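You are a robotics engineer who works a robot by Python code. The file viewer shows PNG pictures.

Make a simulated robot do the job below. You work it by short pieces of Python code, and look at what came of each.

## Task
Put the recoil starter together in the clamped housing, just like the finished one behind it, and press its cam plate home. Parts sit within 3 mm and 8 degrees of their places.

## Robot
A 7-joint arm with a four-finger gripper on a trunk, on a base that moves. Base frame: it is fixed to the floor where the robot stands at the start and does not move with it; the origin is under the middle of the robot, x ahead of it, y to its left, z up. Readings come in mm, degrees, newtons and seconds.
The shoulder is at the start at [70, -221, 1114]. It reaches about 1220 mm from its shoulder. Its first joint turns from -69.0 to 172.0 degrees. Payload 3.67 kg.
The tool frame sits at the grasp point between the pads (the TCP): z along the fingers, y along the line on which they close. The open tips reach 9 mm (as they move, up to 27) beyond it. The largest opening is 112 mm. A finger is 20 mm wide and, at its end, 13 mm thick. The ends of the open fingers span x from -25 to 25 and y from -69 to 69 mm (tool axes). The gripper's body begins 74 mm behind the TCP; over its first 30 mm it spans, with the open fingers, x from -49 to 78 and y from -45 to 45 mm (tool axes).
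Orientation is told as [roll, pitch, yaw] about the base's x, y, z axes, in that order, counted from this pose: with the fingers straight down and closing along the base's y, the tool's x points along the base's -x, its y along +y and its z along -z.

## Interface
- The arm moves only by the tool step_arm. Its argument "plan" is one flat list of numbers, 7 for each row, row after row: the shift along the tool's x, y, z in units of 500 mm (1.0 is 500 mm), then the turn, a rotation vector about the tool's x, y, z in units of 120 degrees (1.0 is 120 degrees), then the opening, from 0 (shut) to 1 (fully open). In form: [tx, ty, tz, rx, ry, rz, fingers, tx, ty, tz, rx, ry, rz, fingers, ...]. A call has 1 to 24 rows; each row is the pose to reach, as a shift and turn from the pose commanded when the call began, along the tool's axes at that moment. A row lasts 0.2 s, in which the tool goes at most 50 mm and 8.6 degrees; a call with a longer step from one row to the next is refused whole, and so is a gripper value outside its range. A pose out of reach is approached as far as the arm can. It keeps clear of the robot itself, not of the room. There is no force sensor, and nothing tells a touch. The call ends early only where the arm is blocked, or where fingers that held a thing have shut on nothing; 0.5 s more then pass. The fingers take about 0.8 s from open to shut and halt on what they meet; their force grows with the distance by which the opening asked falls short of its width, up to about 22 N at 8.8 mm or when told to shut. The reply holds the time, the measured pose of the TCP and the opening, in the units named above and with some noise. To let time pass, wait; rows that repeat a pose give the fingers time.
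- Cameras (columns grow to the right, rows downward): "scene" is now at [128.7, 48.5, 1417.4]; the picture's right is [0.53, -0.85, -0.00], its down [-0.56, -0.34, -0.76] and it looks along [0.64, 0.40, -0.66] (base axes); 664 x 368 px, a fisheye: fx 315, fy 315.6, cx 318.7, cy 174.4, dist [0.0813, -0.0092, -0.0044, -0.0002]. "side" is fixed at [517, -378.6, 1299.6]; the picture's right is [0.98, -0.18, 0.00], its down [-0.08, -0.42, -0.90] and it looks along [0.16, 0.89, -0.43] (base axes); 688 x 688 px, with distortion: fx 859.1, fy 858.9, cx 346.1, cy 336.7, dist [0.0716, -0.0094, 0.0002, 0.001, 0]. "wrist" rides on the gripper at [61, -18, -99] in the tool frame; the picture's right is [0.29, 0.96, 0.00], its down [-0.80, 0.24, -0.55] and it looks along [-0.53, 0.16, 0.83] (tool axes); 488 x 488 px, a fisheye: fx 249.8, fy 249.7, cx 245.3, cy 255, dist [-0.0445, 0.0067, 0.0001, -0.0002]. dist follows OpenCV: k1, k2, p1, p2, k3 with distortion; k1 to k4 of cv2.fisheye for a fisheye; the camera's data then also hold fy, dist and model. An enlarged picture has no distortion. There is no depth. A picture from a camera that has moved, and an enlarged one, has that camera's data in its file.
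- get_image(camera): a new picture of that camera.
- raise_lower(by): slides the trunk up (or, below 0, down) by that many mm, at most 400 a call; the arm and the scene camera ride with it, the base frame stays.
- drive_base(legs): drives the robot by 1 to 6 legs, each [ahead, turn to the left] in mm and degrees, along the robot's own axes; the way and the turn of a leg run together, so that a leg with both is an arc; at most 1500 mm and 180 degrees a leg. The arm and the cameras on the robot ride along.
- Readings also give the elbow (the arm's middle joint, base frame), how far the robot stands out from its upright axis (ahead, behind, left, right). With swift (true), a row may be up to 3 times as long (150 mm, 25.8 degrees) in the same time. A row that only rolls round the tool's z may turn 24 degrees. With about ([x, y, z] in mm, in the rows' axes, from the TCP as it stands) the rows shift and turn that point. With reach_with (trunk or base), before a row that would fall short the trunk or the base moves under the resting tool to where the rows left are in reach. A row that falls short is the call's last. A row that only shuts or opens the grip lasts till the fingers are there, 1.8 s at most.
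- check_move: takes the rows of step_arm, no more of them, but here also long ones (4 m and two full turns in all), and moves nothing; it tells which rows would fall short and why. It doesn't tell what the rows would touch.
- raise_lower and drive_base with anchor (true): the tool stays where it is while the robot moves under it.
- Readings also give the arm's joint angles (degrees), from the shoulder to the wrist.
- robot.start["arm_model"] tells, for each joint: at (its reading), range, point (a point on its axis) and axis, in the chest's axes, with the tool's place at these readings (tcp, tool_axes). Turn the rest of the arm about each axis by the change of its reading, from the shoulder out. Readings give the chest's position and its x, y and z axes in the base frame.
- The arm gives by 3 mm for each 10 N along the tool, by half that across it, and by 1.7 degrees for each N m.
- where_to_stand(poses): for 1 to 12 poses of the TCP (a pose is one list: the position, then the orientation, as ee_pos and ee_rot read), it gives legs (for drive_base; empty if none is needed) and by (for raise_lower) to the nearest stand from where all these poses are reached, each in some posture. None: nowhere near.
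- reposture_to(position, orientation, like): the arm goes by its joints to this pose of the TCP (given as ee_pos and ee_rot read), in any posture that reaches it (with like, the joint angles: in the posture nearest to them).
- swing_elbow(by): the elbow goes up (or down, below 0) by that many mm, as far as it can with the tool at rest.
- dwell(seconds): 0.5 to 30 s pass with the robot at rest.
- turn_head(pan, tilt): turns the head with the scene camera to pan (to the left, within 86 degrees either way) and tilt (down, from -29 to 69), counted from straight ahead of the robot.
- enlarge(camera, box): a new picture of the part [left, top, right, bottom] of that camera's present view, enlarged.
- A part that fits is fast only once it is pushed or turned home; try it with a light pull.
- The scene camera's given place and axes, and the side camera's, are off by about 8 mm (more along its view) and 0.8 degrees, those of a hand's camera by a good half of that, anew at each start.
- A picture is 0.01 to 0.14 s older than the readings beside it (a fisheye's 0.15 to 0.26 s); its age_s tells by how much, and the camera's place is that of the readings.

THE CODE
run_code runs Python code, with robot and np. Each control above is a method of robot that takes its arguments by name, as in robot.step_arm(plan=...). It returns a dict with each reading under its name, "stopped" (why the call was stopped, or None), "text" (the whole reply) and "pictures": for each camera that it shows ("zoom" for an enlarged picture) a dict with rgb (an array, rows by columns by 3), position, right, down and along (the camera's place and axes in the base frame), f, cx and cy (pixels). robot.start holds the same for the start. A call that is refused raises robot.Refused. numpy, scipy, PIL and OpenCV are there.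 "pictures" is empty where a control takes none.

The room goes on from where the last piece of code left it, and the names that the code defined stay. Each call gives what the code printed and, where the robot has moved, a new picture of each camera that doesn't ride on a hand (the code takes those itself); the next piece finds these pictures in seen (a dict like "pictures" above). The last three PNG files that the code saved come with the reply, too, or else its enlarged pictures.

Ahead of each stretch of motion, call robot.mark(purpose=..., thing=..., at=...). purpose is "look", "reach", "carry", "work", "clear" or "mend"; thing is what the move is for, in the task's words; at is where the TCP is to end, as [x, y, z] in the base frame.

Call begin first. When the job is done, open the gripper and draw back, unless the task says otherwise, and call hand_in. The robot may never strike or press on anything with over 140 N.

Request:
begin()

```text
The code runs in /workdir/runs/start0.
time: 0.0
ee_pos: [381.3, 380.8, 1132.3]
ee_rot: [0.0, 0.0, -0.1]
finger_gap: 112.3
joint angles: [117.1, -11.5, 97.9, 96.9, 116.6, 88.8, -69.9]
elbow: [516.4, -80.9, 1345.0]
trunk travel left (down, up): [-562.0, 278.0]
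robot x, y, heading: [-2.8, -0.2, 0.0]
stands out: [607.0, 280.0, 459.0, 301.0]
chest position: [0.0, -0.6, 1113.6]
chest axes: [[1.0, 0.0, -0.0002], [0.0, 1.0, 0.0], [0.0002, 0.0, 1.0]]
head pan, tilt: [31.7, 40.9]
at 0 s; pictures: scene, side
```

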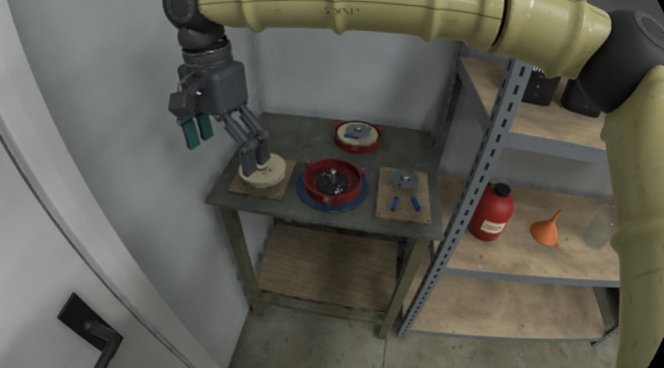

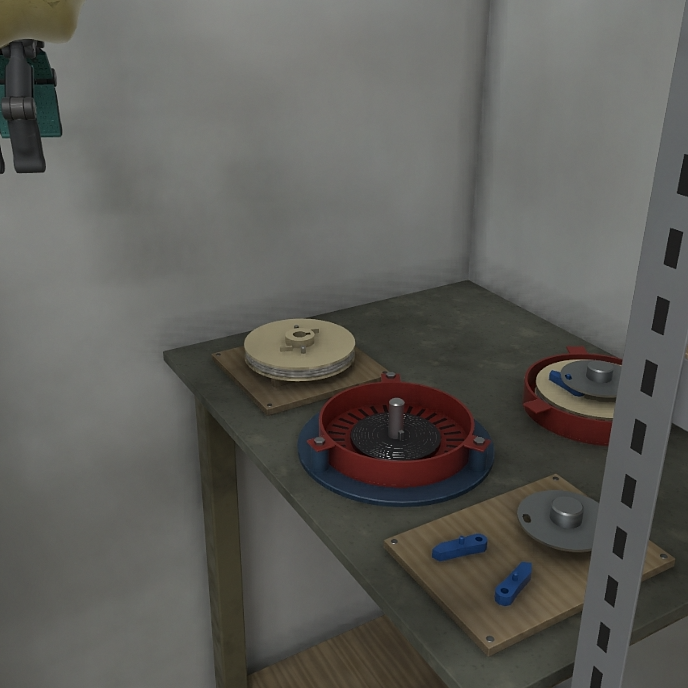

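```python
from PIL import Image
import cv2, json
print(robot.start.keys())
print(robot.start['arm_model'])
for k,v in robot.start['pictures'].items():
    print(k,{a:b for a,b in v.items() if a!='rgb'})
def save(p,name):
    Image.fromarray(p['rgb'] if isinstance(p,dict) else p).save(name)
z1=robot.enlarge(camera='side',box=[230,280,370,420])['pictures']['zoom']
print({a:b for a,b in z1.items() if a!='rgb'}, z1['rgb'].shape)
z2=robot.enlarge(camera='side',box=[295,340,500,545])['pictures']['zoom']
z3=robot.enlarge(camera='side',box=[510,325,640,455])['pictures']['zoom']
save(z1,'a.png');save(z2,'b.png');save(z3,'c.png')
```

```text
dict_keys(['stopped', 'text', 'time', 'ee_pos', 'ee_rot', 'finger_gap', 'joint angles', 'elbow', 'trunk travel left (down, up)', 'robot x, y, heading', 'stands out', 'chest position', 'chest axes', 'head pan, tilt', 'pictures', 'arm_model'])
{'at': [117.14, -11.54, 97.93, 96.93, 116.57, 88.75, -69.9], 'range': [[-66.0, 170.0], [-23.0, 147.0], [-147.0, 147.0], [2.0, 144.0], [-164.0, 164.0], [-115.0, 115.0], [-172.0, 172.0]], 'point': [[69.8, -136.2, 0.1], [69.8, -221.5, 0.1], [205.8, -190.3, 69.8], [514.4, -82.0, 233.8], [492.4, 73.8, 246.8], [380.5, 380.4, 239.7], [380.5, 380.4, 184.7]], 'axis': [[0.0, -1.0, 0.0], [0.4563, 0.0, -0.8898], [0.8718, 0.2, 0.4471], [-0.4274, -0.1353, 0.8939], [-0.3427, 0.9392, -0.0218], [-0.9394, -0.3428, -0.0006], [0.0006, 0.0002, -1.0]], 'slides': [False, False, False, False, False, False, False], 'tcp': [380.6, 380.4, 18.2], 'tool_axes': [[-1.0, 0.0009, -0.0006], [0.0009, 1.0, 0.0002], [0.0006, 0.0002, -1.0]]}
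scene {'position': array([ 128.7,   48.5, 1417.4]), 'right': array([ 5.254e-01, -8.509e-01, -1.000e-04]), 'down': array([-0.5577, -0.3443, -0.7552]), 'along': array([ 0.6426,  0.3968, -0.6554]), 'f': 315.0, 'cx': 318.7, 'cy': 174.4, 'fy': 315.6, 'dist': array([ 0.0813, -0.0092, -0.0044, -0.0002]), 'model': 'fisheye', 'age_s': 0.235}
wrist {'position': array([ 321.5,  362.6, 1232.4]), 'right': array([-2.894e-01,  9.573e-01, -6.000e-04]), 'down': array([0.7971, 0.2413, 0.5536]), 'along': array([ 0.53  ,  0.1598, -0.8328]), 'f': 249.8, 'cx': 245.3, 'cy': 255.0, 'fy': 249.7, 'dist': array([-0.0445,  0.0067,  0.0001, -0.0002]), 'model': 'fisheye', 'age_s': 0.242}
side {'position': array([ 517. , -378.6, 1299.6]), 'right': array([ 0.9838, -0.1792,  0.    ]), 'down': array([-0.0774, -0.425 , -0.9019]), 'along': array([ 0.1616,  0.8873, -0.4319]), 'f': 859.1, 'cx': 346.1, 'cy': 336.7, 'fy': 858.9, 'dist': array([ 0.0716, -0.0094,  0.0002,  0.001 ,  0.    ]), 'model': 'radial', 'age_s': 0.043}
{'position': array([ 517. , -378.6, 1299.6]), 'right': array([ 0.9838, -0.1792,  0.    ]), 'down': array([-0.0774, -0.425 , -0.9019]), 'along': array([ 0.1616,  0.8873, -0.4319]), 'f': 4224.4, 'cx': 570.3, 'cy': 278.8, 'age_s': 0.043} (688, 688, 3)
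at 0 s; pictures: a.png, b.png, c.png
```

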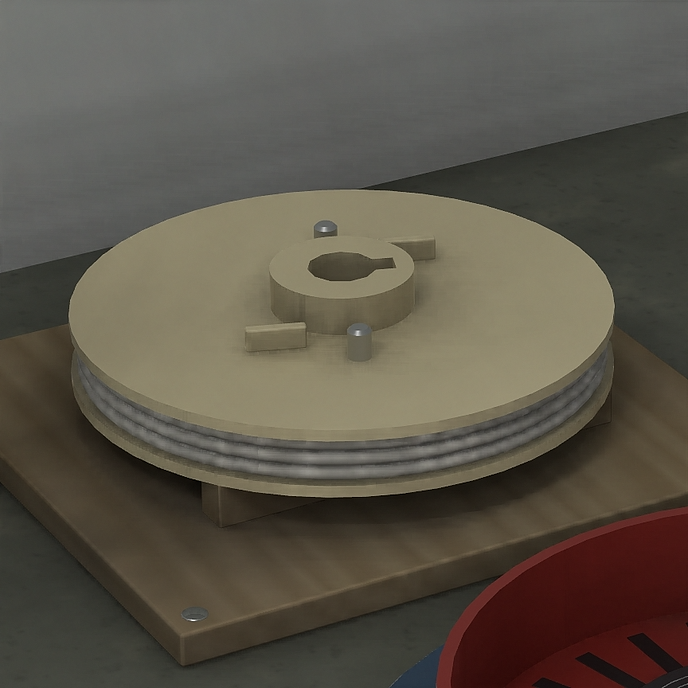

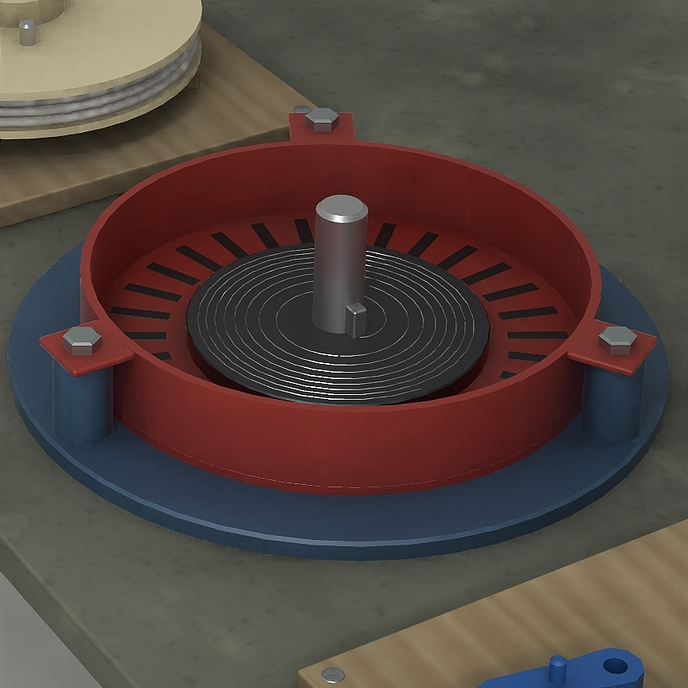

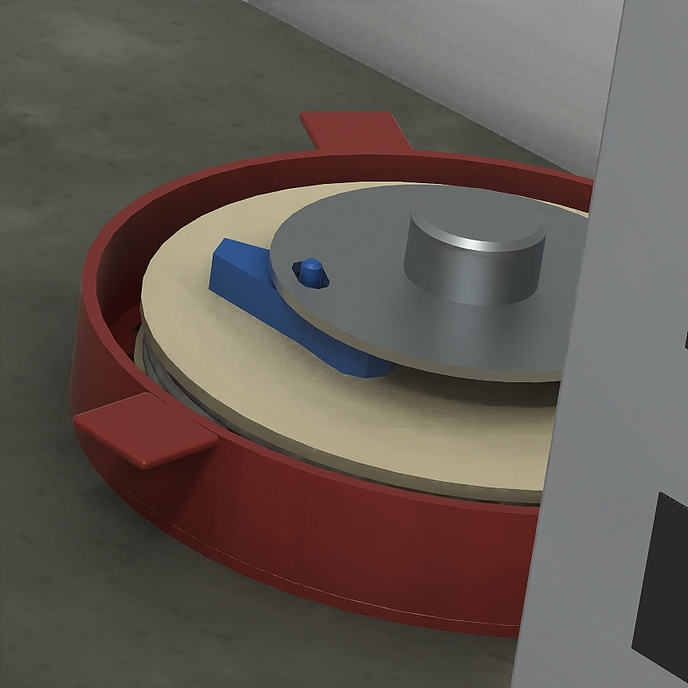

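```python
def zoom(cam,box): return robot.enlarge(camera=cam,box=box)['pictures']['zoom']
z4=zoom('side',[420,475,610,665])
z5=zoom('scene',[328,108,388,168])
z6=zoom('scene',[370,160,440,230])
save(z4,'a.png');save(z5,'b.png');save(z6,'c.png')
print(z5['rgb'].shape)
```

```text
(664, 664, 3)
at 0 s; pictures: a.png, b.png, c.png
```

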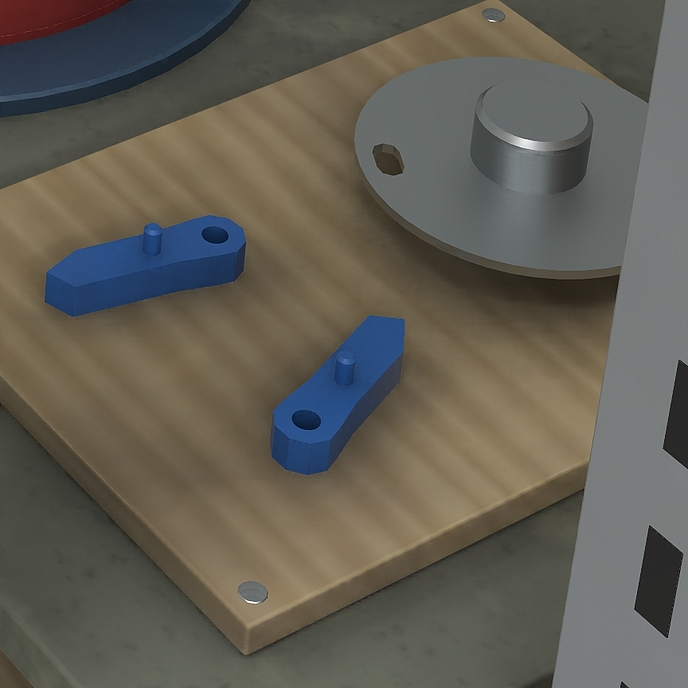

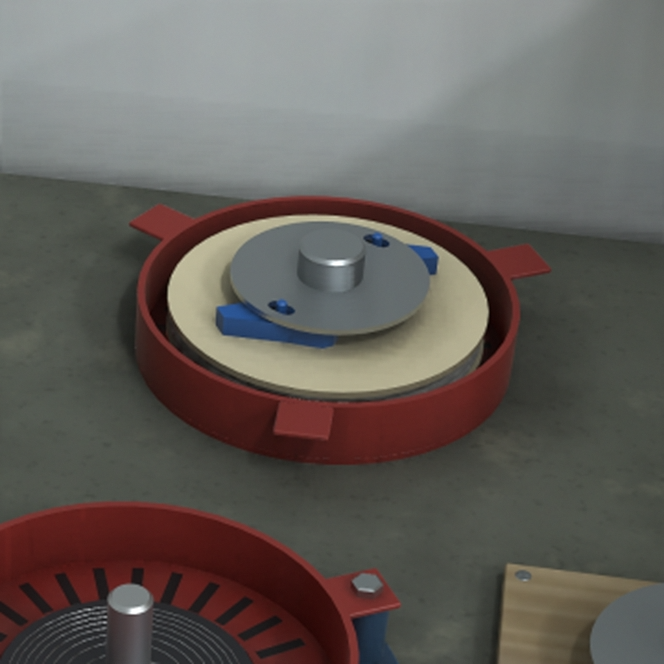

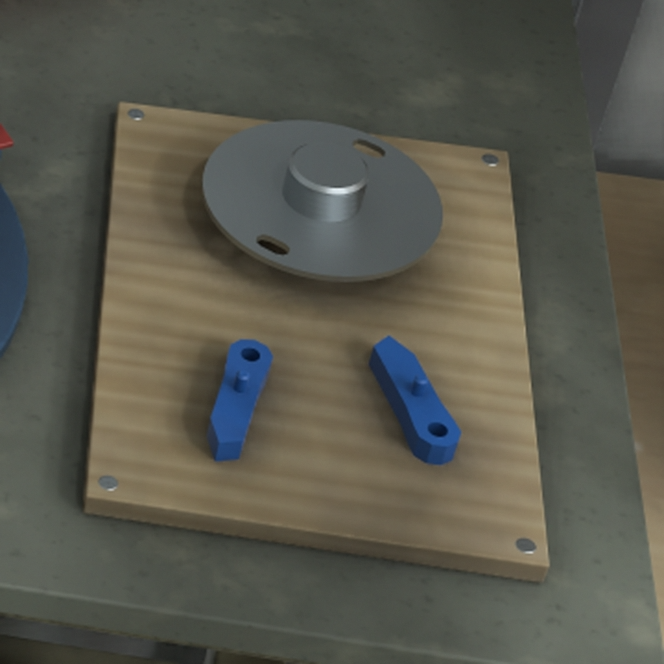

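```python
z7=zoom('scene',[292,145,372,225])
z8=zoom('scene',[225,135,300,210])
w0=robot.get_image(camera='wrist')['pictures']['wrist']
save(z7,'a.png');save(z8,'b.png');save(w0,'c.png')
```

```text
at 0 s; pictures: a.png, b.png, c.png
```

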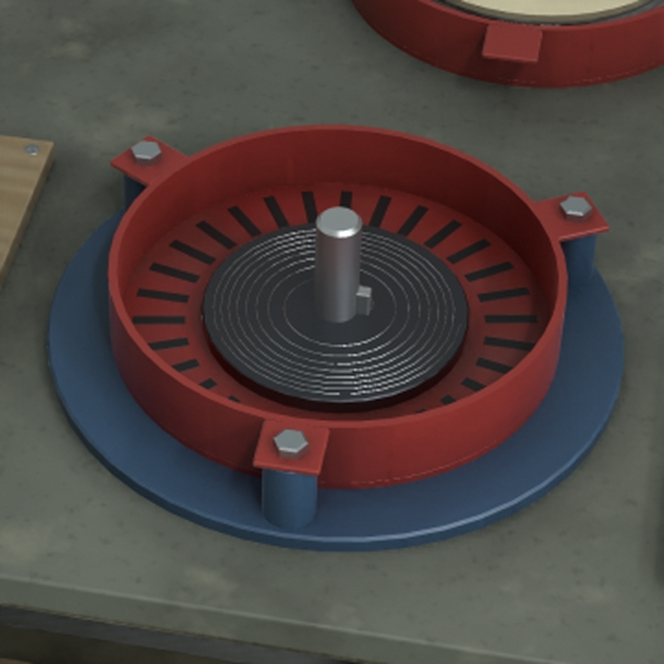

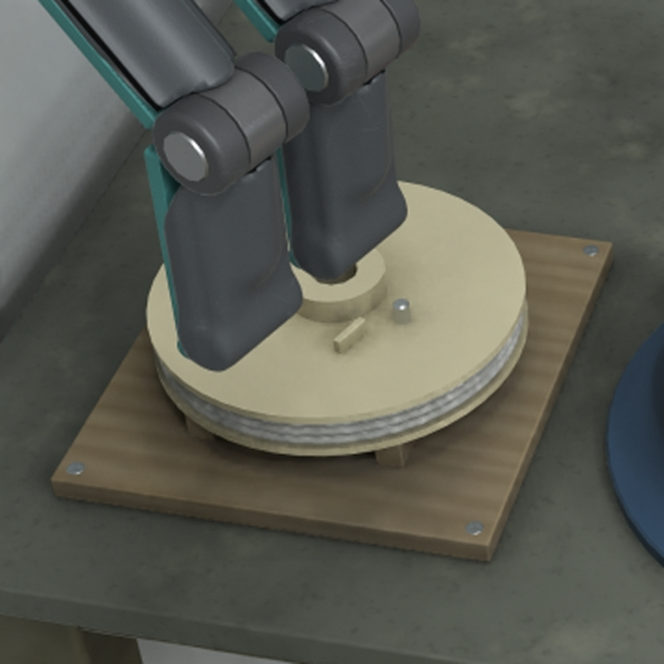

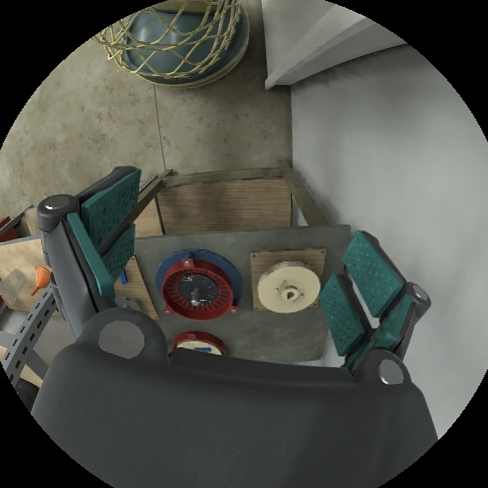

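```python
w1=zoom('wrist',[245,240,335,330])
w2=zoom('wrist',[152,238,248,334])
w3=zoom('wrist',[95,225,195,325])
save(w1,'a.png');save(w2,'b.png');save(w3,'c.png')
for z in (w1,w2,w3,z5,z6,z7,z8): print({a:b for a,b in z.items() if a!='rgb'}, z['rgb'].shape)
```

```text
{'position': array([ 321.5,  362.6, 1232.4]), 'right': array([-2.894e-01,  9.573e-01, -6.000e-04]), 'down': array([0.7971, 0.2413, 0.5536]), 'along': array([ 0.53  ,  0.1598, -0.8328]), 'f': 1241.2, 'cx': 1.2, 'cy': 79.5, 'age_s': 0.242} (488, 488, 3)
{'position': array([ 321.5,  362.6, 1232.4]), 'right': array([-2.894e-01,  9.573e-01, -6.000e-04]), 'down': array([0.7971, 0.2413, 0.5536]), 'along': array([ 0.53  ,  0.1598, -0.8328]), 'f': 1153.8, 'cx': 474.7, 'cy': 84.2, 'age_s': 0.242} (488, 488, 3)
{'position': array([ 321.5,  362.6, 1232.4]), 'right': array([-2.894e-01,  9.573e-01, -6.000e-04]), 'down': array([0.7971, 0.2413, 0.5536]), 'along': array([ 0.53  ,  0.1598, -0.8328]), 'f': 932.9, 'cx': 679.2, 'cy': 151.4, 'age_s': 0.242} (488, 488, 3)
{'position': array([ 128.7,   48.5, 1417.4]), 'right': array([ 5.254e-01, -8.509e-01, -1.000e-04]), 'down': array([-0.5577, -0.3443, -0.7552]), 'along': array([ 0.6426,  0.3968, -0.6554]), 'f': 2477.0, 'cx': 16.4, 'cy': 623.5, 'age_s': 0.235} (664, 664, 3)
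{'position': array([ 128.7,   48.5, 1417.4]), 'right': array([ 5.254e-01, -8.509e-01, -1.000e-04]), 'down': array([-0.5577, -0.3443, -0.7552]), 'along': array([ 0.6426,  0.3968, -0.6554]), 'f': 2477.0, 'cx': -370.9, 'cy': 162.0, 'age_s': 0.235} (664, 664, 3)
{'position': array([ 128.7,   48.5, 1417.4]), 'right': array([ 5.254e-01, -8.509e-01, -1.000e-04]), 'down': array([-0.5577, -0.3443, -0.7552]), 'along': array([ 0.6426,  0.3968, -0.6554]), 'f': 2477.0, 'cx': 225.1, 'cy': 246.6, 'age_s': 0.235} (664, 664, 3)
{'position': array([ 128.7,   48.5, 1417.4]), 'right': array([ 5.254e-01, -8.509e-01, -1.000e-04]), 'down': array([-0.5577, -0.3443, -0.7552]), 'along': array([ 0.6426,  0.3968, -0.6554]), 'f': 2477.0, 'cx': 783.9, 'cy': 347.3, 'age_s': 0.235} (664, 664, 3)
at 0 s; pictures: a.png, b.png, c.png
```

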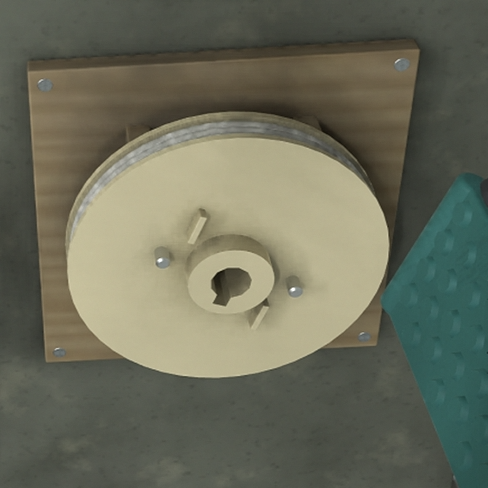

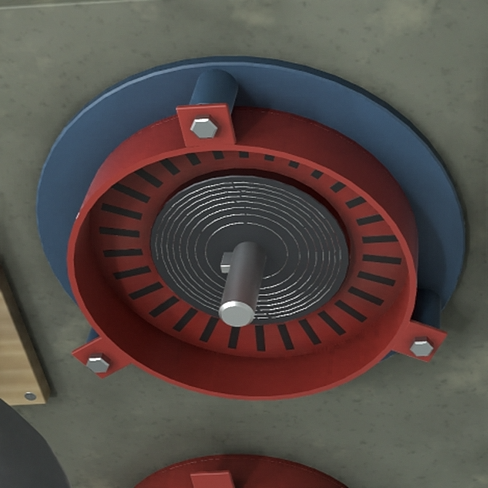

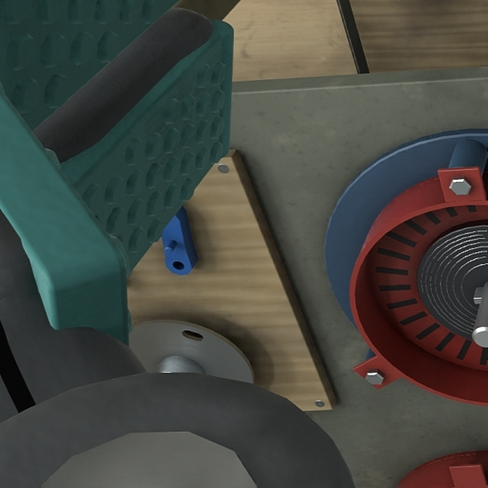

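```python
from scipy.optimize import least_squares
from scipy.spatial.transform import Rotation as Rot
def camR(p):
    R=np.array([p['right'],p['down'],p['along']]).T
    u,s,vt=np.linalg.svd(R); return u@vt
CAL={'side':np.zeros(6),'scene':np.zeros(6),'wrist':np.zeros(6)}
for z in (z1,z2,z3,z4): z['cam']='side'
for z in (z5,z6,z7,z8): z['cam']='scene'
for z in (w1,w2,w3): z['cam']='wrist'
def zoom(cam,box):
    z=robot.enlarge(camera=cam,box=[float(b) for b in box])['pictures']['zoom']; z['cam']=cam; return z
def pose(p,cal=None):
    c=(cal or CAL)[p['cam']]
    R=camR(p)
    return np.array(p['position'])+R@c[:3], R@Rot.from_rotvec(np.radians(c[3:])).as_matrix()
def proj(p,X,cal=None):
    o,R=pose(p,cal); q=(np.asarray(X,float)-o)@R
    return np.stack([p['f']*q[...,0]/q[...,2]+p['cx'],p['f']*q[...,1]/q[...,2]+p['cy']],-1)
def ray(p,uv,cal=None):
    o,R=pose(p,cal); d=R@np.array([(uv[0]-p['cx'])/p['f'],(uv[1]-p['cy'])/p['f'],1]); return o,d/np.linalg.norm(d)
def onz(p,uv,z,cal=None):
    o,d=ray(p,uv,cal); return o+d*(z-o[2])/d[2]
def tri(obs,cal=None):
    A=np.zeros((3,3));b=np.zeros(3);rs=[]
    for p,uv in obs:
        o,d=ray(p,uv,cal);M=np.eye(3)-np.outer(d,d);A+=M;b+=M@o;rs.append((o,M))
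    X=np.linalg.solve(A,b)
    return X,[round(float(np.linalg.norm(M@(X-o))),2) for o,M in rs]
OBS={
'B1':[(z7,(290,440)),(z2,(81,337)),(w2,(203,128))],
'B2':[(z7,(576,205)),(z2,(617,337)),(w2,(97,365))],
'B3':[(z7,(146,149)),(z2,(322,117)),(w2,(422,349))],
'post':[(z7,(339,219)),(z2,(341,206)),(w2,(236,314))],
'P1':[(z8,(76,469)),(w1,(402,64))],
'P2':[(z8,(475,528)),(z1,(194,614)),(w1,(44,85))],
'P3':[(z8,(590,251)),(z2,(302,109)),(w1,(59,352))],
'Q1':[(z6,(108,483)),(z2,(332,675)),(w3,(223,168))],
'Q2':[(z6,(526,545)),(z4,(252,592))],
'Q4':[(z6,(135,114)),(z4,(493,15)),(w3,(319,403))],
'pinA':[(z8,(401,304)),(z1,(359,328)),(w1,(162,261))],
'pinB':[(z1,(325,225)),(w1,(295,290))],
'h1':[(z6,(250,354)),(z4,(214,235)),(w3,(178,265))],
'h2':[(z6,(437,429)),(z4,(306,420))],
'g1':[(z6,(241,374)),(z4,(152,227))],
'g2':[(z6,(420,381)),(z4,(345,355))],
'knob':[(z6,(328,163)),(z4,(534,110))],
'slot1':[(z6,(273,244)),(z4,(388,159)),(w3,(195,333))],
'mknob':[(z5,(331,245)),(z3,(478,214))],
'mg1':[(z5,(282,302)),(z3,(311,262))],
}
np.set_printoptions(precision=2,suppress=True,linewidth=160)
for k,o in OBS.items(): print(k,*tri(o))
def bundle(OBS,verbose=True):
    names=list(OBS)
    x0=np.concatenate([CAL['side'],CAL['scene'],CAL['wrist']]+[tri(OBS[k])[0] for k in names])
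    def res(x):
        cal={'side':x[:6],'scene':x[6:12],'wrist':x[12:18]}
        r=[x[:6]/np.array([4,4,7,.5,.5,.5]),x[6:12]/np.array([4,4,7,.5,.5,.5]),x[12:18]/np.array([2.3,2.3,4,.28,.28,.28])]
        P={}
        for i,k in enumerate(names):
            X=x[18+3*i:21+3*i];P[k]=X
            for p,uv in OBS[k]: r.append((proj(p,X,cal)-uv)/1.0)
        for g in (['B1','B2','B3'],['P1','P2','P3'],['Q1','Q2','Q4'],['h1','h2'],['g1','g2'],['pinA','pinB']):
            zz=np.array([P[k][2] for k in g]); r.append((zz-zz.mean())/0.1)
        return np.concatenate(r)
    s=least_squares(res,x0)
    x=s.x
    return {'side':x[:6],'scene':x[6:12],'wrist':x[12:18]},{k:x[18+3*i:21+3*i] for i,k in enumerate(names)},s
cal,PT,s=bundle(OBS)
print(cal,s.cost)
CAL.update(cal)
for k,o in OBS.items(): print(k,PT[k],tri(o)[1])
```

```text
B1 [621.69 332.36 842.57] [3.9, 2.15, 3.41]
B2 [777.15 305.65 842.36] [4.99, 2.86, 4.23]
B3 [721.86 453.94 842.77] [3.97, 1.99, 3.21]
post [706.83 364.15 860.11] [4.48, 2.14, 3.51]
P1 [538.97 599.2  805.49] [0.63, 0.63]
P2 [583.58 457.29 815.02] [3.22, 1.43, 2.73]
P3 [727.53 510.9  814.81] [3.43, 1.2, 2.68]
Q1 [668.14 204.14 813.41] [5.0, 2.72, 4.41]
Q2 [707.12  76.39 820.46] [1.03, 1.03]
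Q4 [844.39 269.99 813.65] [5.15, 2.75, 4.3]
pinA [630.36 521.79 852.07] [2.96, 0.86, 2.31]
pinB [629.11 582.8  851.8 ] [0.26, 0.26]
h1 [738.1  184.53 822.34] [5.23, 2.96, 4.67]
h2 [731.85 114.46 828.65] [0.64, 0.64]
g1 [716.1  176.03 834.44] [0.57, 0.57]
g2 [743.93 125.37 834.91] [1.06, 1.06]
knob [811.85 183.74 850.23] [0.44, 0.44]
slot1 [785.48 196.46 828.75] [6.02, 3.05, 4.75]
mknob [941.36 397.65 863.68] [1.16, 1.16]
mg1 [907.89 402.35 853.03] [1.05, 1.05]
{'side': array([ 1.56, -0.18, -3.86, -0.11,  0.17, -0.38]), 'scene': array([-2.22, -0.43,  7.67,  0.06, -0.23, -0.22]), 'wrist': array([-0.35, -0.56, -1.86, -0.03,  0.24,  0.32])} 22.699474900479558
B1 [624.94 336.23 838.06] [0.19, 0.38, 0.24]
B2 [781.67 309.66 838.06] [0.2, 0.51, 0.32]
B3 [726.44 459.24 838.04] [0.26, 0.59, 0.33]
post [710.81 368.35 856.01] [0.37, 0.13, 0.25]
P1 [536.25 599.99 809.07] [0.03, 0.03]
P2 [587.22 462.85 809.08] [0.19, 0.21, 0.33]
P3 [732.94 517.55 809.07] [0.43, 0.29, 0.22]
Q1 [671.68 207.4  808.95] [0.16, 0.01, 0.15]
Q2 [717.45  84.86 808.96] [0.03, 0.03]
Q4 [850.05 274.24 808.95] [0.47, 0.21, 0.34]
pinA [634.75 528.3  846.56] [0.14, 0.31, 0.43]
pinB [634.15 588.28 846.56] [0.37, 0.37]
h1 [742.32 187.91 817.75] [0.19, 0.16, 0.2]
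h2 [742.35 123.5  817.72] [0.02, 0.02]
g1 [725.68 185.73 824.09] [0.06, 0.06]
g2 [754.84 134.85 824.09] [0.56, 0.56]
knob [823.93 194.5  839.47] [0.3, 0.3]
slot1 [790.01 199.75 824.9 ] [0.67, 0.34, 0.84]
mknob [955.46 412.43 853.72] [0.11, 0.11]
mg1 [921.04 416.8  842.95] [0.02, 0.02]
at 0 s; pictures: none, as the robot has not moved
```

```python
s1=zoom('side',[270,308,330,368])
s2=zoom('side',[366,390,426,450])
s3=zoom('side',[425,512,495,582])
save(s1,'a.png');save(s2,'b.png');save(s3,'c.png')
```

```text
at 0 s; pictures: a.png, b.png, c.png
```

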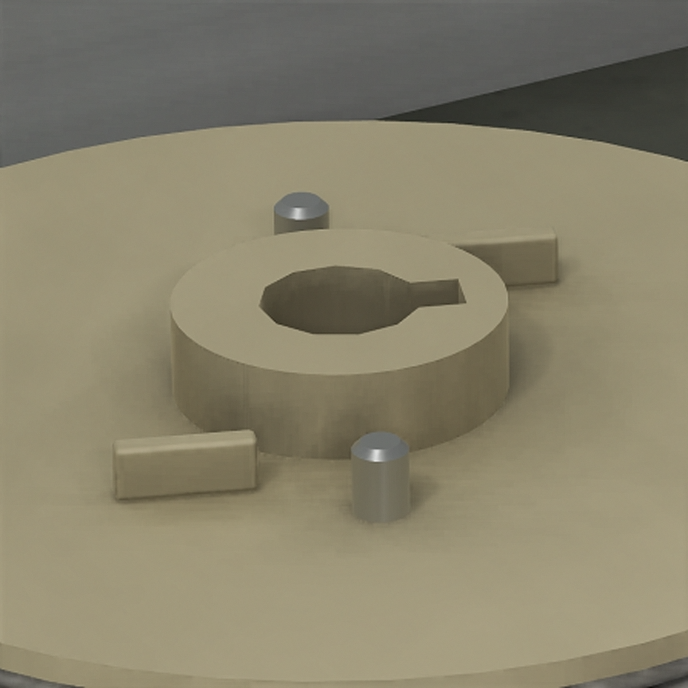

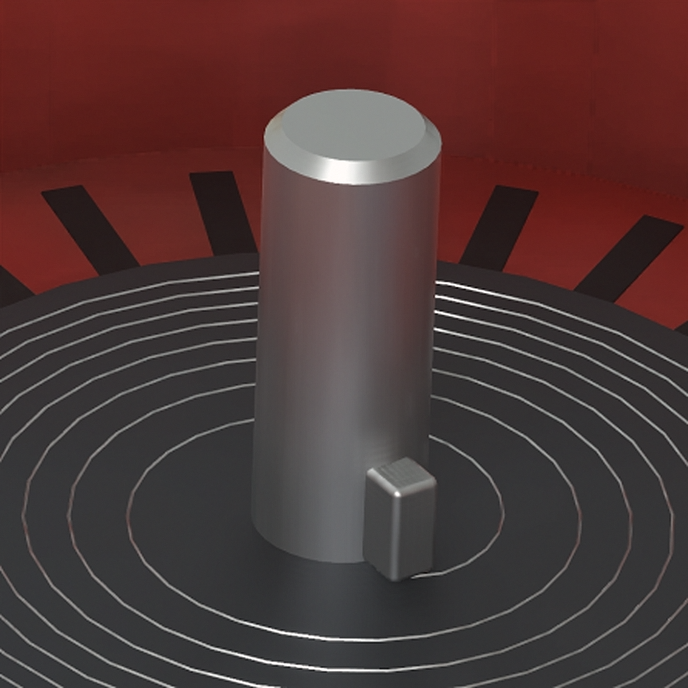

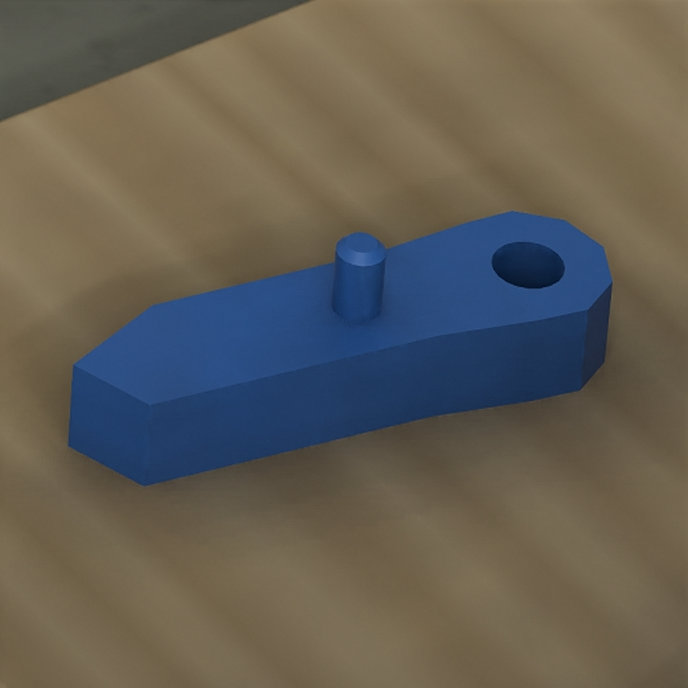

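```python
def zat(p,uv,xy):
    o,d=ray(p,uv); t=((np.array(xy[:2])-o[:2])@d[:2])/(d[:2]@d[:2]); return o+t*d
def circ(P):
    P=np.array(P)[:,:2];A=np.c_[2*P,np.ones(len(P))];s=np.linalg.lstsq(A,(P**2).sum(1),rcond=None)[0]
    r=np.sqrt(s[2]+s[0]**2+s[1]**2);return s[:2],r,np.linalg.norm(P-s[:2],axis=1)-r
def fitcirc(views,z0):
    def res(x):
        return np.concatenate([[np.linalg.norm(onz(p,uv,x[2])[:2]-x[:2])-x[3] for uv in uvs] for p,uvs in views])
    c,r,_=circ([onz(views[0][0],uv,z0) for uv in views[0][1]])
    s=least_squares(res,[c[0],c[1],z0,r]);return s.x,s.fun
print('hub',*fitcirc([(s1,[(171,302),(508,300),(340,229),(340,374)]),(w1,[(187,281),(274,283),(231,249),(230,314)])],848))
print('rim',*fitcirc([(z1,[(69,315),(614,305),(340,190),(340,429)]),(w1,[(68,262),(388,255),(230,137),(215,377)]),(z8,[(147,315),(526,285),(330,418)])],838))
print('pinA base',zat(s1,(381,509),PT['pinA']), 'top',zat(s1,(380,440),PT['pinA']), 'dia',np.linalg.norm(zat(s1,(352,480),PT['pinA'])-zat(s1,(409,480),PT['pinA'])))
print('post top',zat(s2,(353,125),PT['post']),'base',zat(s2,(341,517),PT['post']),'dia',np.linalg.norm(zat(s2,(264,140),PT['post'])-zat(s2,(441,143),PT['post'])))
print('housing rim',*fitcirc([(z2,[(81,270),(601,280),(341,143),(341,408)]),(z7,[(108,275),(567,275),(335,125),(350,425)]),(w2,[(68,262),(417,290),(230,145),(255,399)])],835))
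print('spring',*fitcirc([(z2,[(187,320),(490,325),(290,247),(341,399)]),(z7,[(204,313),(468,313),(300,228),(335,402)]),(w2,[(150,243),(348,258),(245,175),(270,325)])],815))
print('plate',*fitcirc([(z4,[(355,135),(480,57),(560,271),(420,232),(640,92)]),(z6,[(203,183),(442,210),(310,121),(335,275)])],825))
print('knob',*fitcirc([(z4,[(483,108),(587,113),(533,80),(535,141)]),(z6,[(294,161),(362,165),(328,140),(328,187)])],839))
print('model plate',*fitcirc([(z3,[(270,255),(420,185),(540,369),(350,340),(585,217)]),(z5,[(230,272),(430,280),(330,221),(335,331)])],840))
print('model pulley',*fitcirc([(z3,[(141,295),(360,181),(520,489),(250,420)]),(z5,[(167,295),(489,312),(320,214),(335,392)])],830))
print('model rim',*fitcirc([(z3,[(81,290),(380,150),(520,511),(280,455)]),(z5,[(137,292),(520,305),(320,196),(350,403)])],830))
```

```text
hub [634.93 558.78 848.87  18.14] [-0.03 -0.39 -0.31 -0.12  0.16  0.15  0.07  0.46]
rim [634.7  558.58 838.97  67.85] [-0.09 -0.14 -0.05 -0.19 -0.34  0.08 -0.09  0.02 -0.    0.49  0.32]
pinA base [634.91 528.28 839.09] top [634.92 528.28 847.12] dia 5.924398934029165
post top [711.03 368.29 856.16] base [711.28 368.23 814.64] dia 15.955480714151467
housing rim [711.38 368.79 834.47  80.29] [ 0.49  0.17 -1.29 -1.17  0.47  0.85 -0.07 -0.51  0.52  0.77 -0.09 -0.12]
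spring [710.67 368.07 815.09  47.08] [-0.02  0.83 -1.13 -2.51  0.16  0.24 -1.64  1.21  0.12  0.42  0.72  1.59]
plate [824.48 194.21 824.81  42.19] [ 0.04 -0.13 -0.1   0.82  1.57 -0.43 -0.43 -1.03 -0.29]
knob [824.25 194.46 839.34  12.44] [ 0.25 -0.18 -0.21  0.26 -0.54 -0.64  0.9   0.16]
model plate [954.74 411.4  839.79  42.07] [-0.75 -0.32 -1.09  1.3   0.26 -0.07 -0.07  0.45  0.28]
model pulley [955.62 411.82 826.96  68.14] [-0.2   0.11 -0.07  0.18  0.01  0.01 -0.05  0.01]
model rim [955.91 412.09 829.03  80.13] [ 1.11 -0.72  0.53 -0.97  0.8   0.93 -0.48 -1.21]
at 0 s; pictures: none, as the robot has not moved
```

```python
def rect(p,c,z,half,n=500,grid=10):
    # top view: x to the right, y up
    xs=c[0]+(np.arange(n)+.5-n/2)*2*half/n; ys=c[1]-(np.arange(n)+.5-n/2)*2*half/n
    X,Y=np.meshgrid(xs,ys); uv=proj(p,np.stack([X,Y,np.full_like(X,z)],-1)).astype(np.float32)
    im=cv2.remap(p['rgb'],uv[...,0],uv[...,1],cv2.INTER_CUBIC)
    im=np.clip(im.astype(float)*1.3,0,255).astype(np.uint8)
    if grid:
        for gx in np.arange(np.ceil(xs[0]/grid)*grid,xs[-1],grid):
            u=int(round((gx-c[0])*n/2/half+n/2-.5))
            cv2.putText(im,'%d'%gx,(u-12,12),0,.35,(255,255,0),1)
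            for gy in np.arange(np.ceil(ys[-1]/grid)*grid,ys[0],grid):
                v=int(round(-(gy-c[1])*n/2/half+n/2-.5))
                cv2.drawMarker(im,(u,v),(0,255,0),0,5,1)
                cv2.putText(im,'%d'%gy,(0,v+4),0,.35,(255,255,0),1)
    return im
save(np.hstack([rect(s1,(635,558.5),848.9,40),rect(w1,(635,558.5),848.9,40)]),'a.png')
save(np.hstack([rect(z3,(955.5,412),835,75),rect(z5,(955.5,412),835,75)]),'b.png')
save(np.hstack([rect(z4,(735,160),817.5,55),rect(z6,(735,160),817.5,55)]),'c.png')
kw=[onz(s1,uv,848.9) for uv in [(411,283),(459,279),(466,303),(417,308)]]
print(np.array(kw)); bore=[onz(s1,uv,848.9) for uv in [(259,305),(264,288),(292,273),(337,266),(379,269),(402,324),(361,335),(314,334),(276,323)]]
print(circ(bore))
m=(kw[1]+kw[2])/2;c=circ(bore)[0];print(np.degrees(np.arctan2(m[1]-c[1],m[0]-c[0])),np.linalg.norm(m[:2]-c),np.linalg.norm(kw[1]-kw[2]))
tb=[onz(s2,uv,814.7) for uv in [(364,560),(395,582),(434,569)]]
print(np.array(tb))
print(zat(s2,(397,493),tb[1]))
tt=[onz(s2,uv,823.7) for uv in [(366,469),(397,492),(437,479),(408,456)]];print(np.array(tt),np.mean(tt,0))
m=np.mean(tt,0);print(np.degrees(np.arctan2(m[1]-368.25,m[0]-711.2)),np.hypot(m[1]-368.25,m[0]-711.2))
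print('pawl1',np.array([onz(s3,uv,817.5) for uv in [(74,364),(157,304),(511,211),(567,221),(604,247),(612,283),(586,311),(436,336),(149,404),(528,265),(492,264),(565,266),(357,310)]]))
print(zat(s3,(144,486),onz(s3,(149,404),817.5)),zat(s3,(361,242),onz(s3,(357,310),817.5)))
```

```text
[[642.82 561.66 848.9 ]
 [648.02 561.8  848.9 ]
 [647.91 555.78 848.9 ]
 [642.6  555.42 848.9 ]]
(array([634.87, 558.57]), np.float64(8.734343205882292), array([ 0.01,  0.14,  0.02, -0.11, -0.01,  0.08,  0.06, -0.13, -0.06]))
0.9645145490039824 13.100833738243383 6.0196361380387575
[[711.64 360.65 814.7 ]
 [713.57 356.56 814.7 ]
 [717.59 358.09 814.7 ]]
[713.43 356.6  824.19]
[[711.81 361.82 823.7 ]
 [713.67 357.53 823.7 ]
 [717.78 359.07 823.7 ]
 [716.11 363.35 823.7 ]] [714.84 360.44 823.7 ]
-65.00286333090727 8.61284123390773
pawl1 [[699.21 182.1  817.5 ]
 [708.59 188.68 817.5 ]
 [743.43 195.69 817.5 ]
 [747.93 193.49 817.5 ]
 [750.03 189.46 817.5 ]
 [749.12 184.58 817.5 ]
 [745.62 181.31 817.5 ]
 [731.55 180.32 817.5 ]
 [704.21 175.87 817.5 ]
 [742.56 188.22 817.5 ]
 [739.45 188.9  817.5 ]
 [745.76 187.53 817.5 ]
 [725.75 184.89 817.5 ]]
[704.26 175.85 808.48] [725.63 184.93 824.96]
at 0 s; pictures: a.png, b.png, c.png
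```

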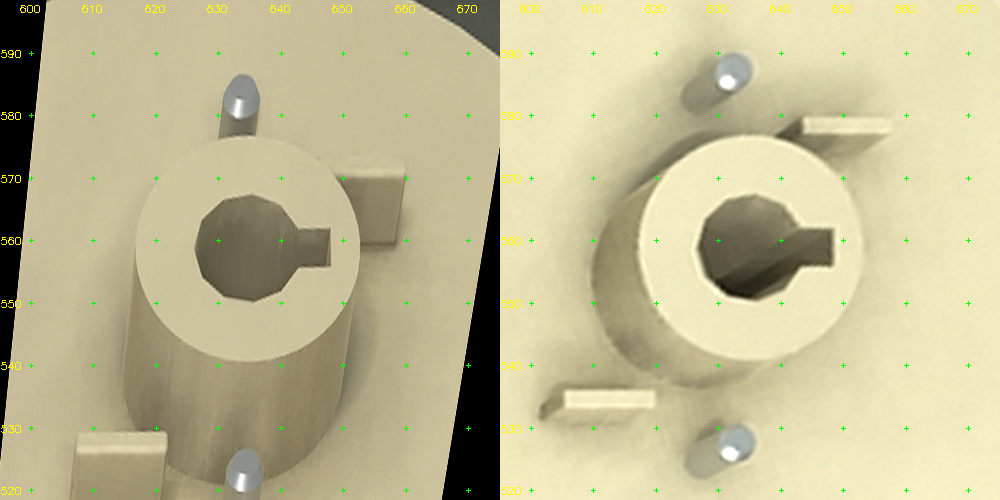

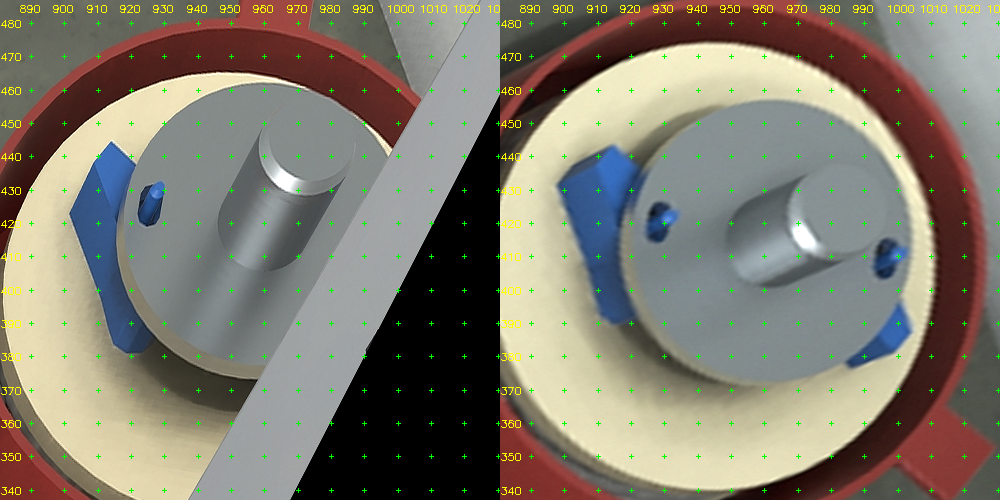

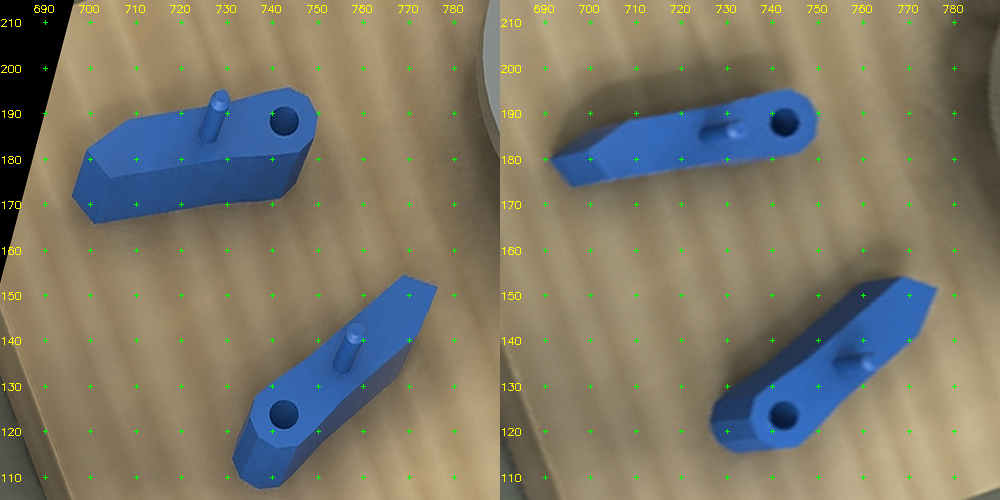

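```python
u1=zoom('scene',[380,40,580,240])
u2=zoom('scene',[150,20,310,180])
u3=zoom('side',[0,0,190,190])
save(u1,'a.png');save(u2,'b.png');save(u3,'c.png')
```

```text
at 0 s; pictures: a.png, b.png, c.png
```

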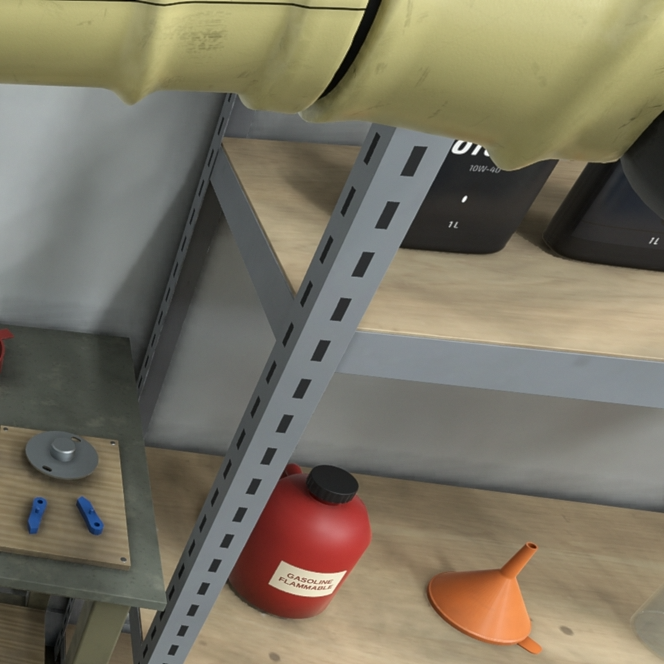

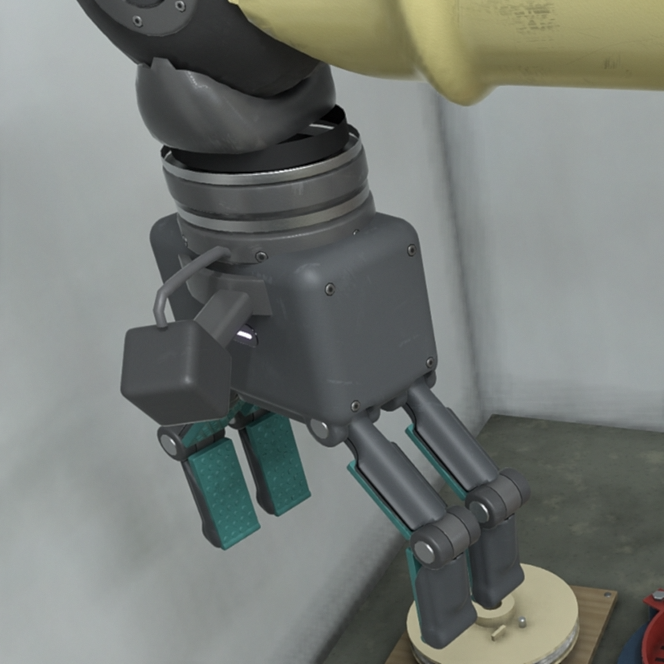

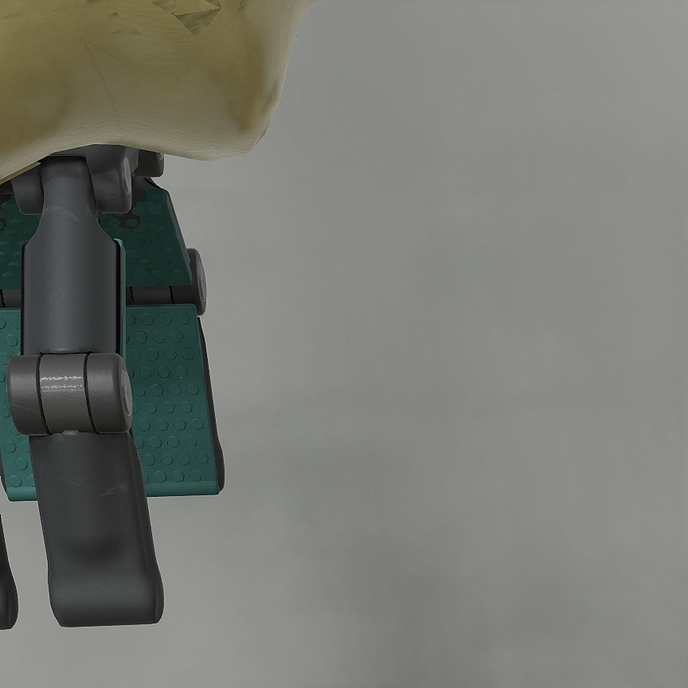

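```python
def vline(views):
    A=[];b=[]
    for p,uv in views:
        o,d=ray(p,uv);n=np.array([-d[1],d[0]]);n/=np.linalg.norm(n);A.append(n);b.append(n@o[:2])
    return np.linalg.lstsq(np.array(A),np.array(b),rcond=None)[0]
u4=zoom('side',[488,200,688,400])
print('upright front-left edge',vline([(u1,(397,127)),(u1,(160,660)),(z3,(625,0)),(z3,(512,687)),(z4,(665,0)),(z4,(556,687))]))
print('table corners',onz(u1,(166,604),800),onz(u1,(130,337),800),onz(u2,(491,414),800))
up=vline([(u1,(397,127)),(u1,(160,660)),(z3,(625,0)),(z3,(512,687))])
print('shelf board',zat(u1,(359,329),up+np.array([14,-37])), onz(u1,(224,139),1100))
R0=np.diag([-1.,1,-1])
def Rtool(rpy): return Rot.from_euler('xyz',rpy,degrees=True).as_matrix()@R0
def rpy(R): return Rot.from_matrix(R@R0.T).as_euler('xyz',degrees=True)
AM=robot.start['arm_model']
def fk(q,chest=np.array([0,-.6,1113.6])):
    R=np.eye(3);t=np.zeros(3);pts=[]
    for i in range(7):
        a=np.array(AM['axis'][i]);a/=np.linalg.norm(a);p=np.array(AM['point'][i])
        pts.append(R@p+t+chest)
        Ri=Rot.from_rotvec(a*np.radians(q[i]-AM['at'][i])).as_matrix()
        t=R@(p-Ri@p)+t;R=R@Ri
    return R@np.array(AM['tcp'])+t+chest,R@np.array(AM['tool_axes']).T,np.array(pts)
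print(fk(AM['at']))
def draw(p,pts,col=(255,0,0),im=None,closed=None):
    im=p['rgb'].copy() if im is None else im
    uv=proj(p,np.array(pts))
    if closed is None:
        for u in uv: cv2.drawMarker(im,(int(round(u[0])),int(round(u[1]))),col,0,9,1)
    else: cv2.polylines(im,[np.round(uv*16).astype(np.int32)],closed,col,1,cv2.LINE_AA,4)
    return im
st=robot.start
P=np.array(st['ee_pos']);R=Rtool(st['ee_rot'])
tips=[P+R@np.array([x,y,9]) for x in (-25,-5,5,25) for y in (-69,-56,56,69)]
w4=zoom('wrist',[30,130,440,400])
save(draw(u2,tips),'a.png');save(draw(u3,tips),'b.png');save(cv2.resize(draw(w4,tips),None,fx=2,fy=2),'c.png')
```

```text
upright front-left edge [749.72  15.33]
table corners [691.11  31.86 800.  ] [1159.13  205.33  800.  ] [931.8  814.63 800.  ]
shelf board [ 764.3   -16.31 1098.8 ] [1149.97  162.38 1100.  ]
(array([ 380.6,  379.8, 1131.8]), array([[-1.,  0.,  0.],
       [ 0.,  1.,  0.],
       [-0.,  0., -1.]]), array([[  69.8, -136.8, 1113.7],
       [  69.8, -222.1, 1113.7],
       [ 205.8, -190.9, 1183.4],
       [ 514.4,  -82.6, 1347.4],
       [ 492.4,   73.2, 1360.4],
       [ 380.5,  379.8, 1353.3],
       [ 380.5,  379.8, 1298.3]]))
at 0 s; pictures: a.png, b.png, c.png
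```

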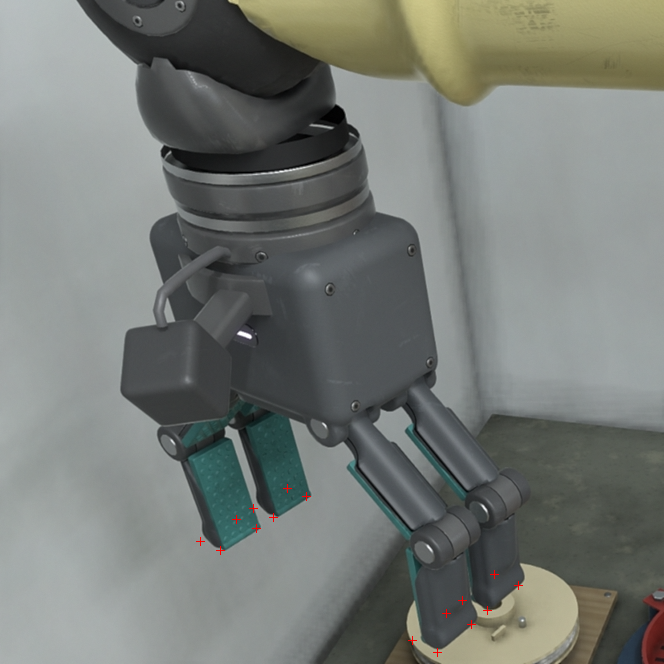

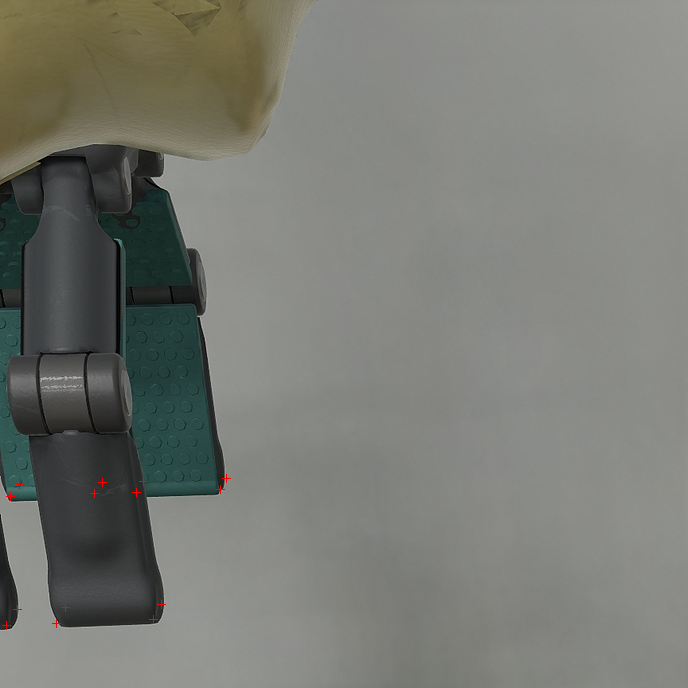

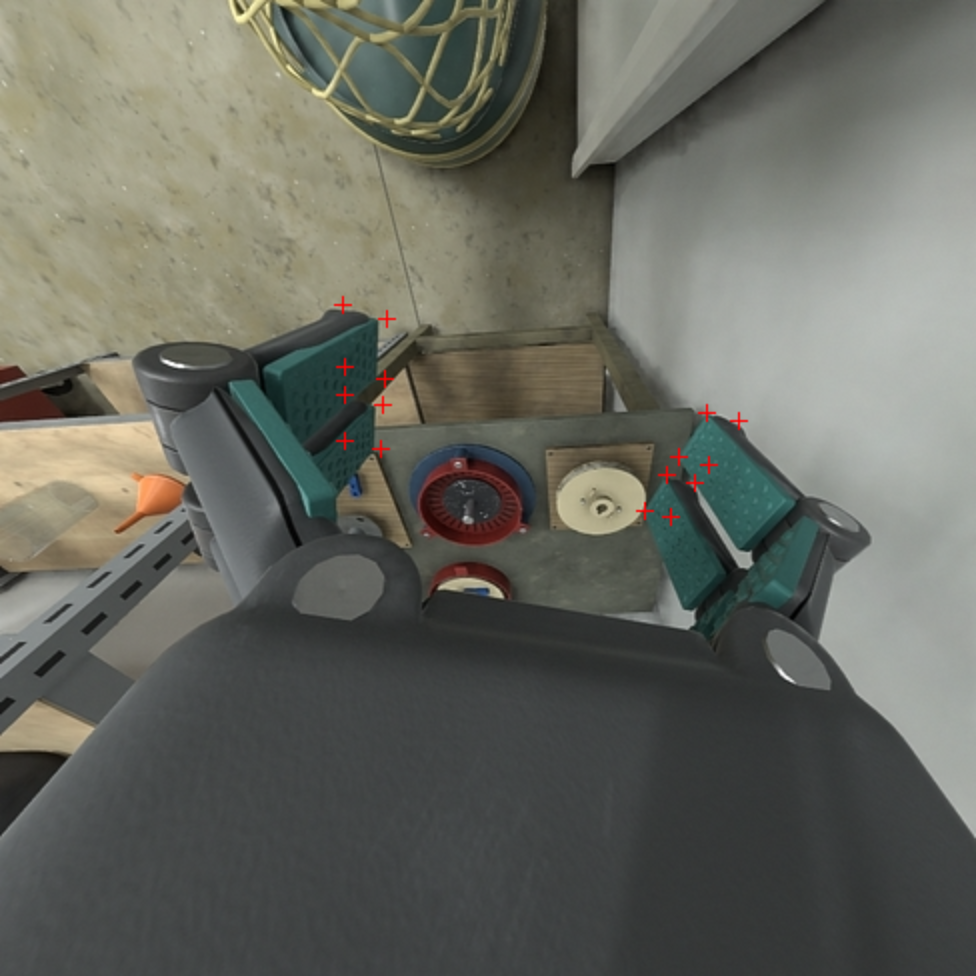

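```python
a=np.radians(20.5);U=np.array([np.cos(a),np.sin(a),0]);V=np.array([-np.sin(a),np.cos(a),0])
for nm,uv in dict(wall1=(612,167),wall2=(609,310),door=(574,177),door2=(578,5),leg=(593,316),leg2=(425,327),base=(455,167)).items():
    X=onz(w4,np.array(uv)/2,0);print(nm,X,X@U,X@V)
for i in range(3):
    r=robot.get_image(camera='wrist');print({k:v for k,v in r.items() if k not in('pictures','text')},r['pictures']['wrist']['position'])
poses=[[635,558.6,866,0,0,69.7],[711,368,860,0,0,0.7],[780,160,837,0,0,42],[692,178,837,0,0,-169],[824,194,852,0,0,0]]
print(robot.where_to_stand(poses=poses)['text'])
def row(P0,R0_,P1,R1,g):
    return list(R0_.T@(np.array(P1)-P0)/500)+list(Rot.from_matrix(R0_.T@R1).as_rotvec(degrees=True)/120)+[g]
for ps in poses+[[635,558.6,866,0,0,-110.3]]:
    print(ps,robot.check_move(plan=[float(v) for v in row(P,R,ps[:3],Rtool(ps[3:]),1)])['text'])
```

```text
wall1 [131.17 528.04   0.  ] 307.78509255181547 448.66316908840827
wall2 [481.19 669.28   0.  ] 685.1010484867961 458.3756101951825
door [182.26 433.87   0.  ] 322.66420324259053 342.5643619646532
door2 [-114.25  335.76    0.  ] 10.566127639024375 354.5090189381752
leg [514.84 624.29   0.  ] 700.870327309123 404.4568802620853
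leg2 [716.13  76.88   0.  ] 697.7034053674852 -178.77835562000703
base [257.15 108.73   0.  ] 278.94699107447803 11.791004666399314
{'stopped': None, 'taken': ''} [ 321.5  362.6 1232.4]
{'stopped': None, 'taken': ''} [ 321.5  362.6 1232.4]
{'stopped': None, 'taken': ''} [ 321.5  362.6 1232.4]
legs: [[0.0, 26.6], [167.7, 0.0], [0.0, -26.6]]
by: 0.0
[635, 558.6, 866, 0, 0, 69.7] would fall short: row 1 (row 1: the arm would meet the robot's body; short by 155.0 mm and 26.0 degrees; no clear posture reaches the last pose from here; it does with the tool turned by [27.0, 13.0, 0.0] degrees about the base axes; with reach_with the robot looks for a place from which the rows are in reach)
[711, 368, 860, 0, 0, 0.7] every row is in reach
[780, 160, 837, 0, 0, 42] every row is in reach
[692, 178, 837, 0, 0, -169] every row is in reach
[824, 194, 852, 0, 0, 0] every row is in reach
[635, 558.6, 866, 0, 0, -110.3] would fall short: row 1 (row 1: the arm would meet the robot's body; short by 147.0 mm and 40.0 degrees; no clear posture reaches the last pose from here; it does with the tool turned by [27.0, 13.0, 0.0] degrees about the base axes; with reach_with the robot looks for a place from which the rows are in reach)
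at 0 s; pictures: scene, side
```

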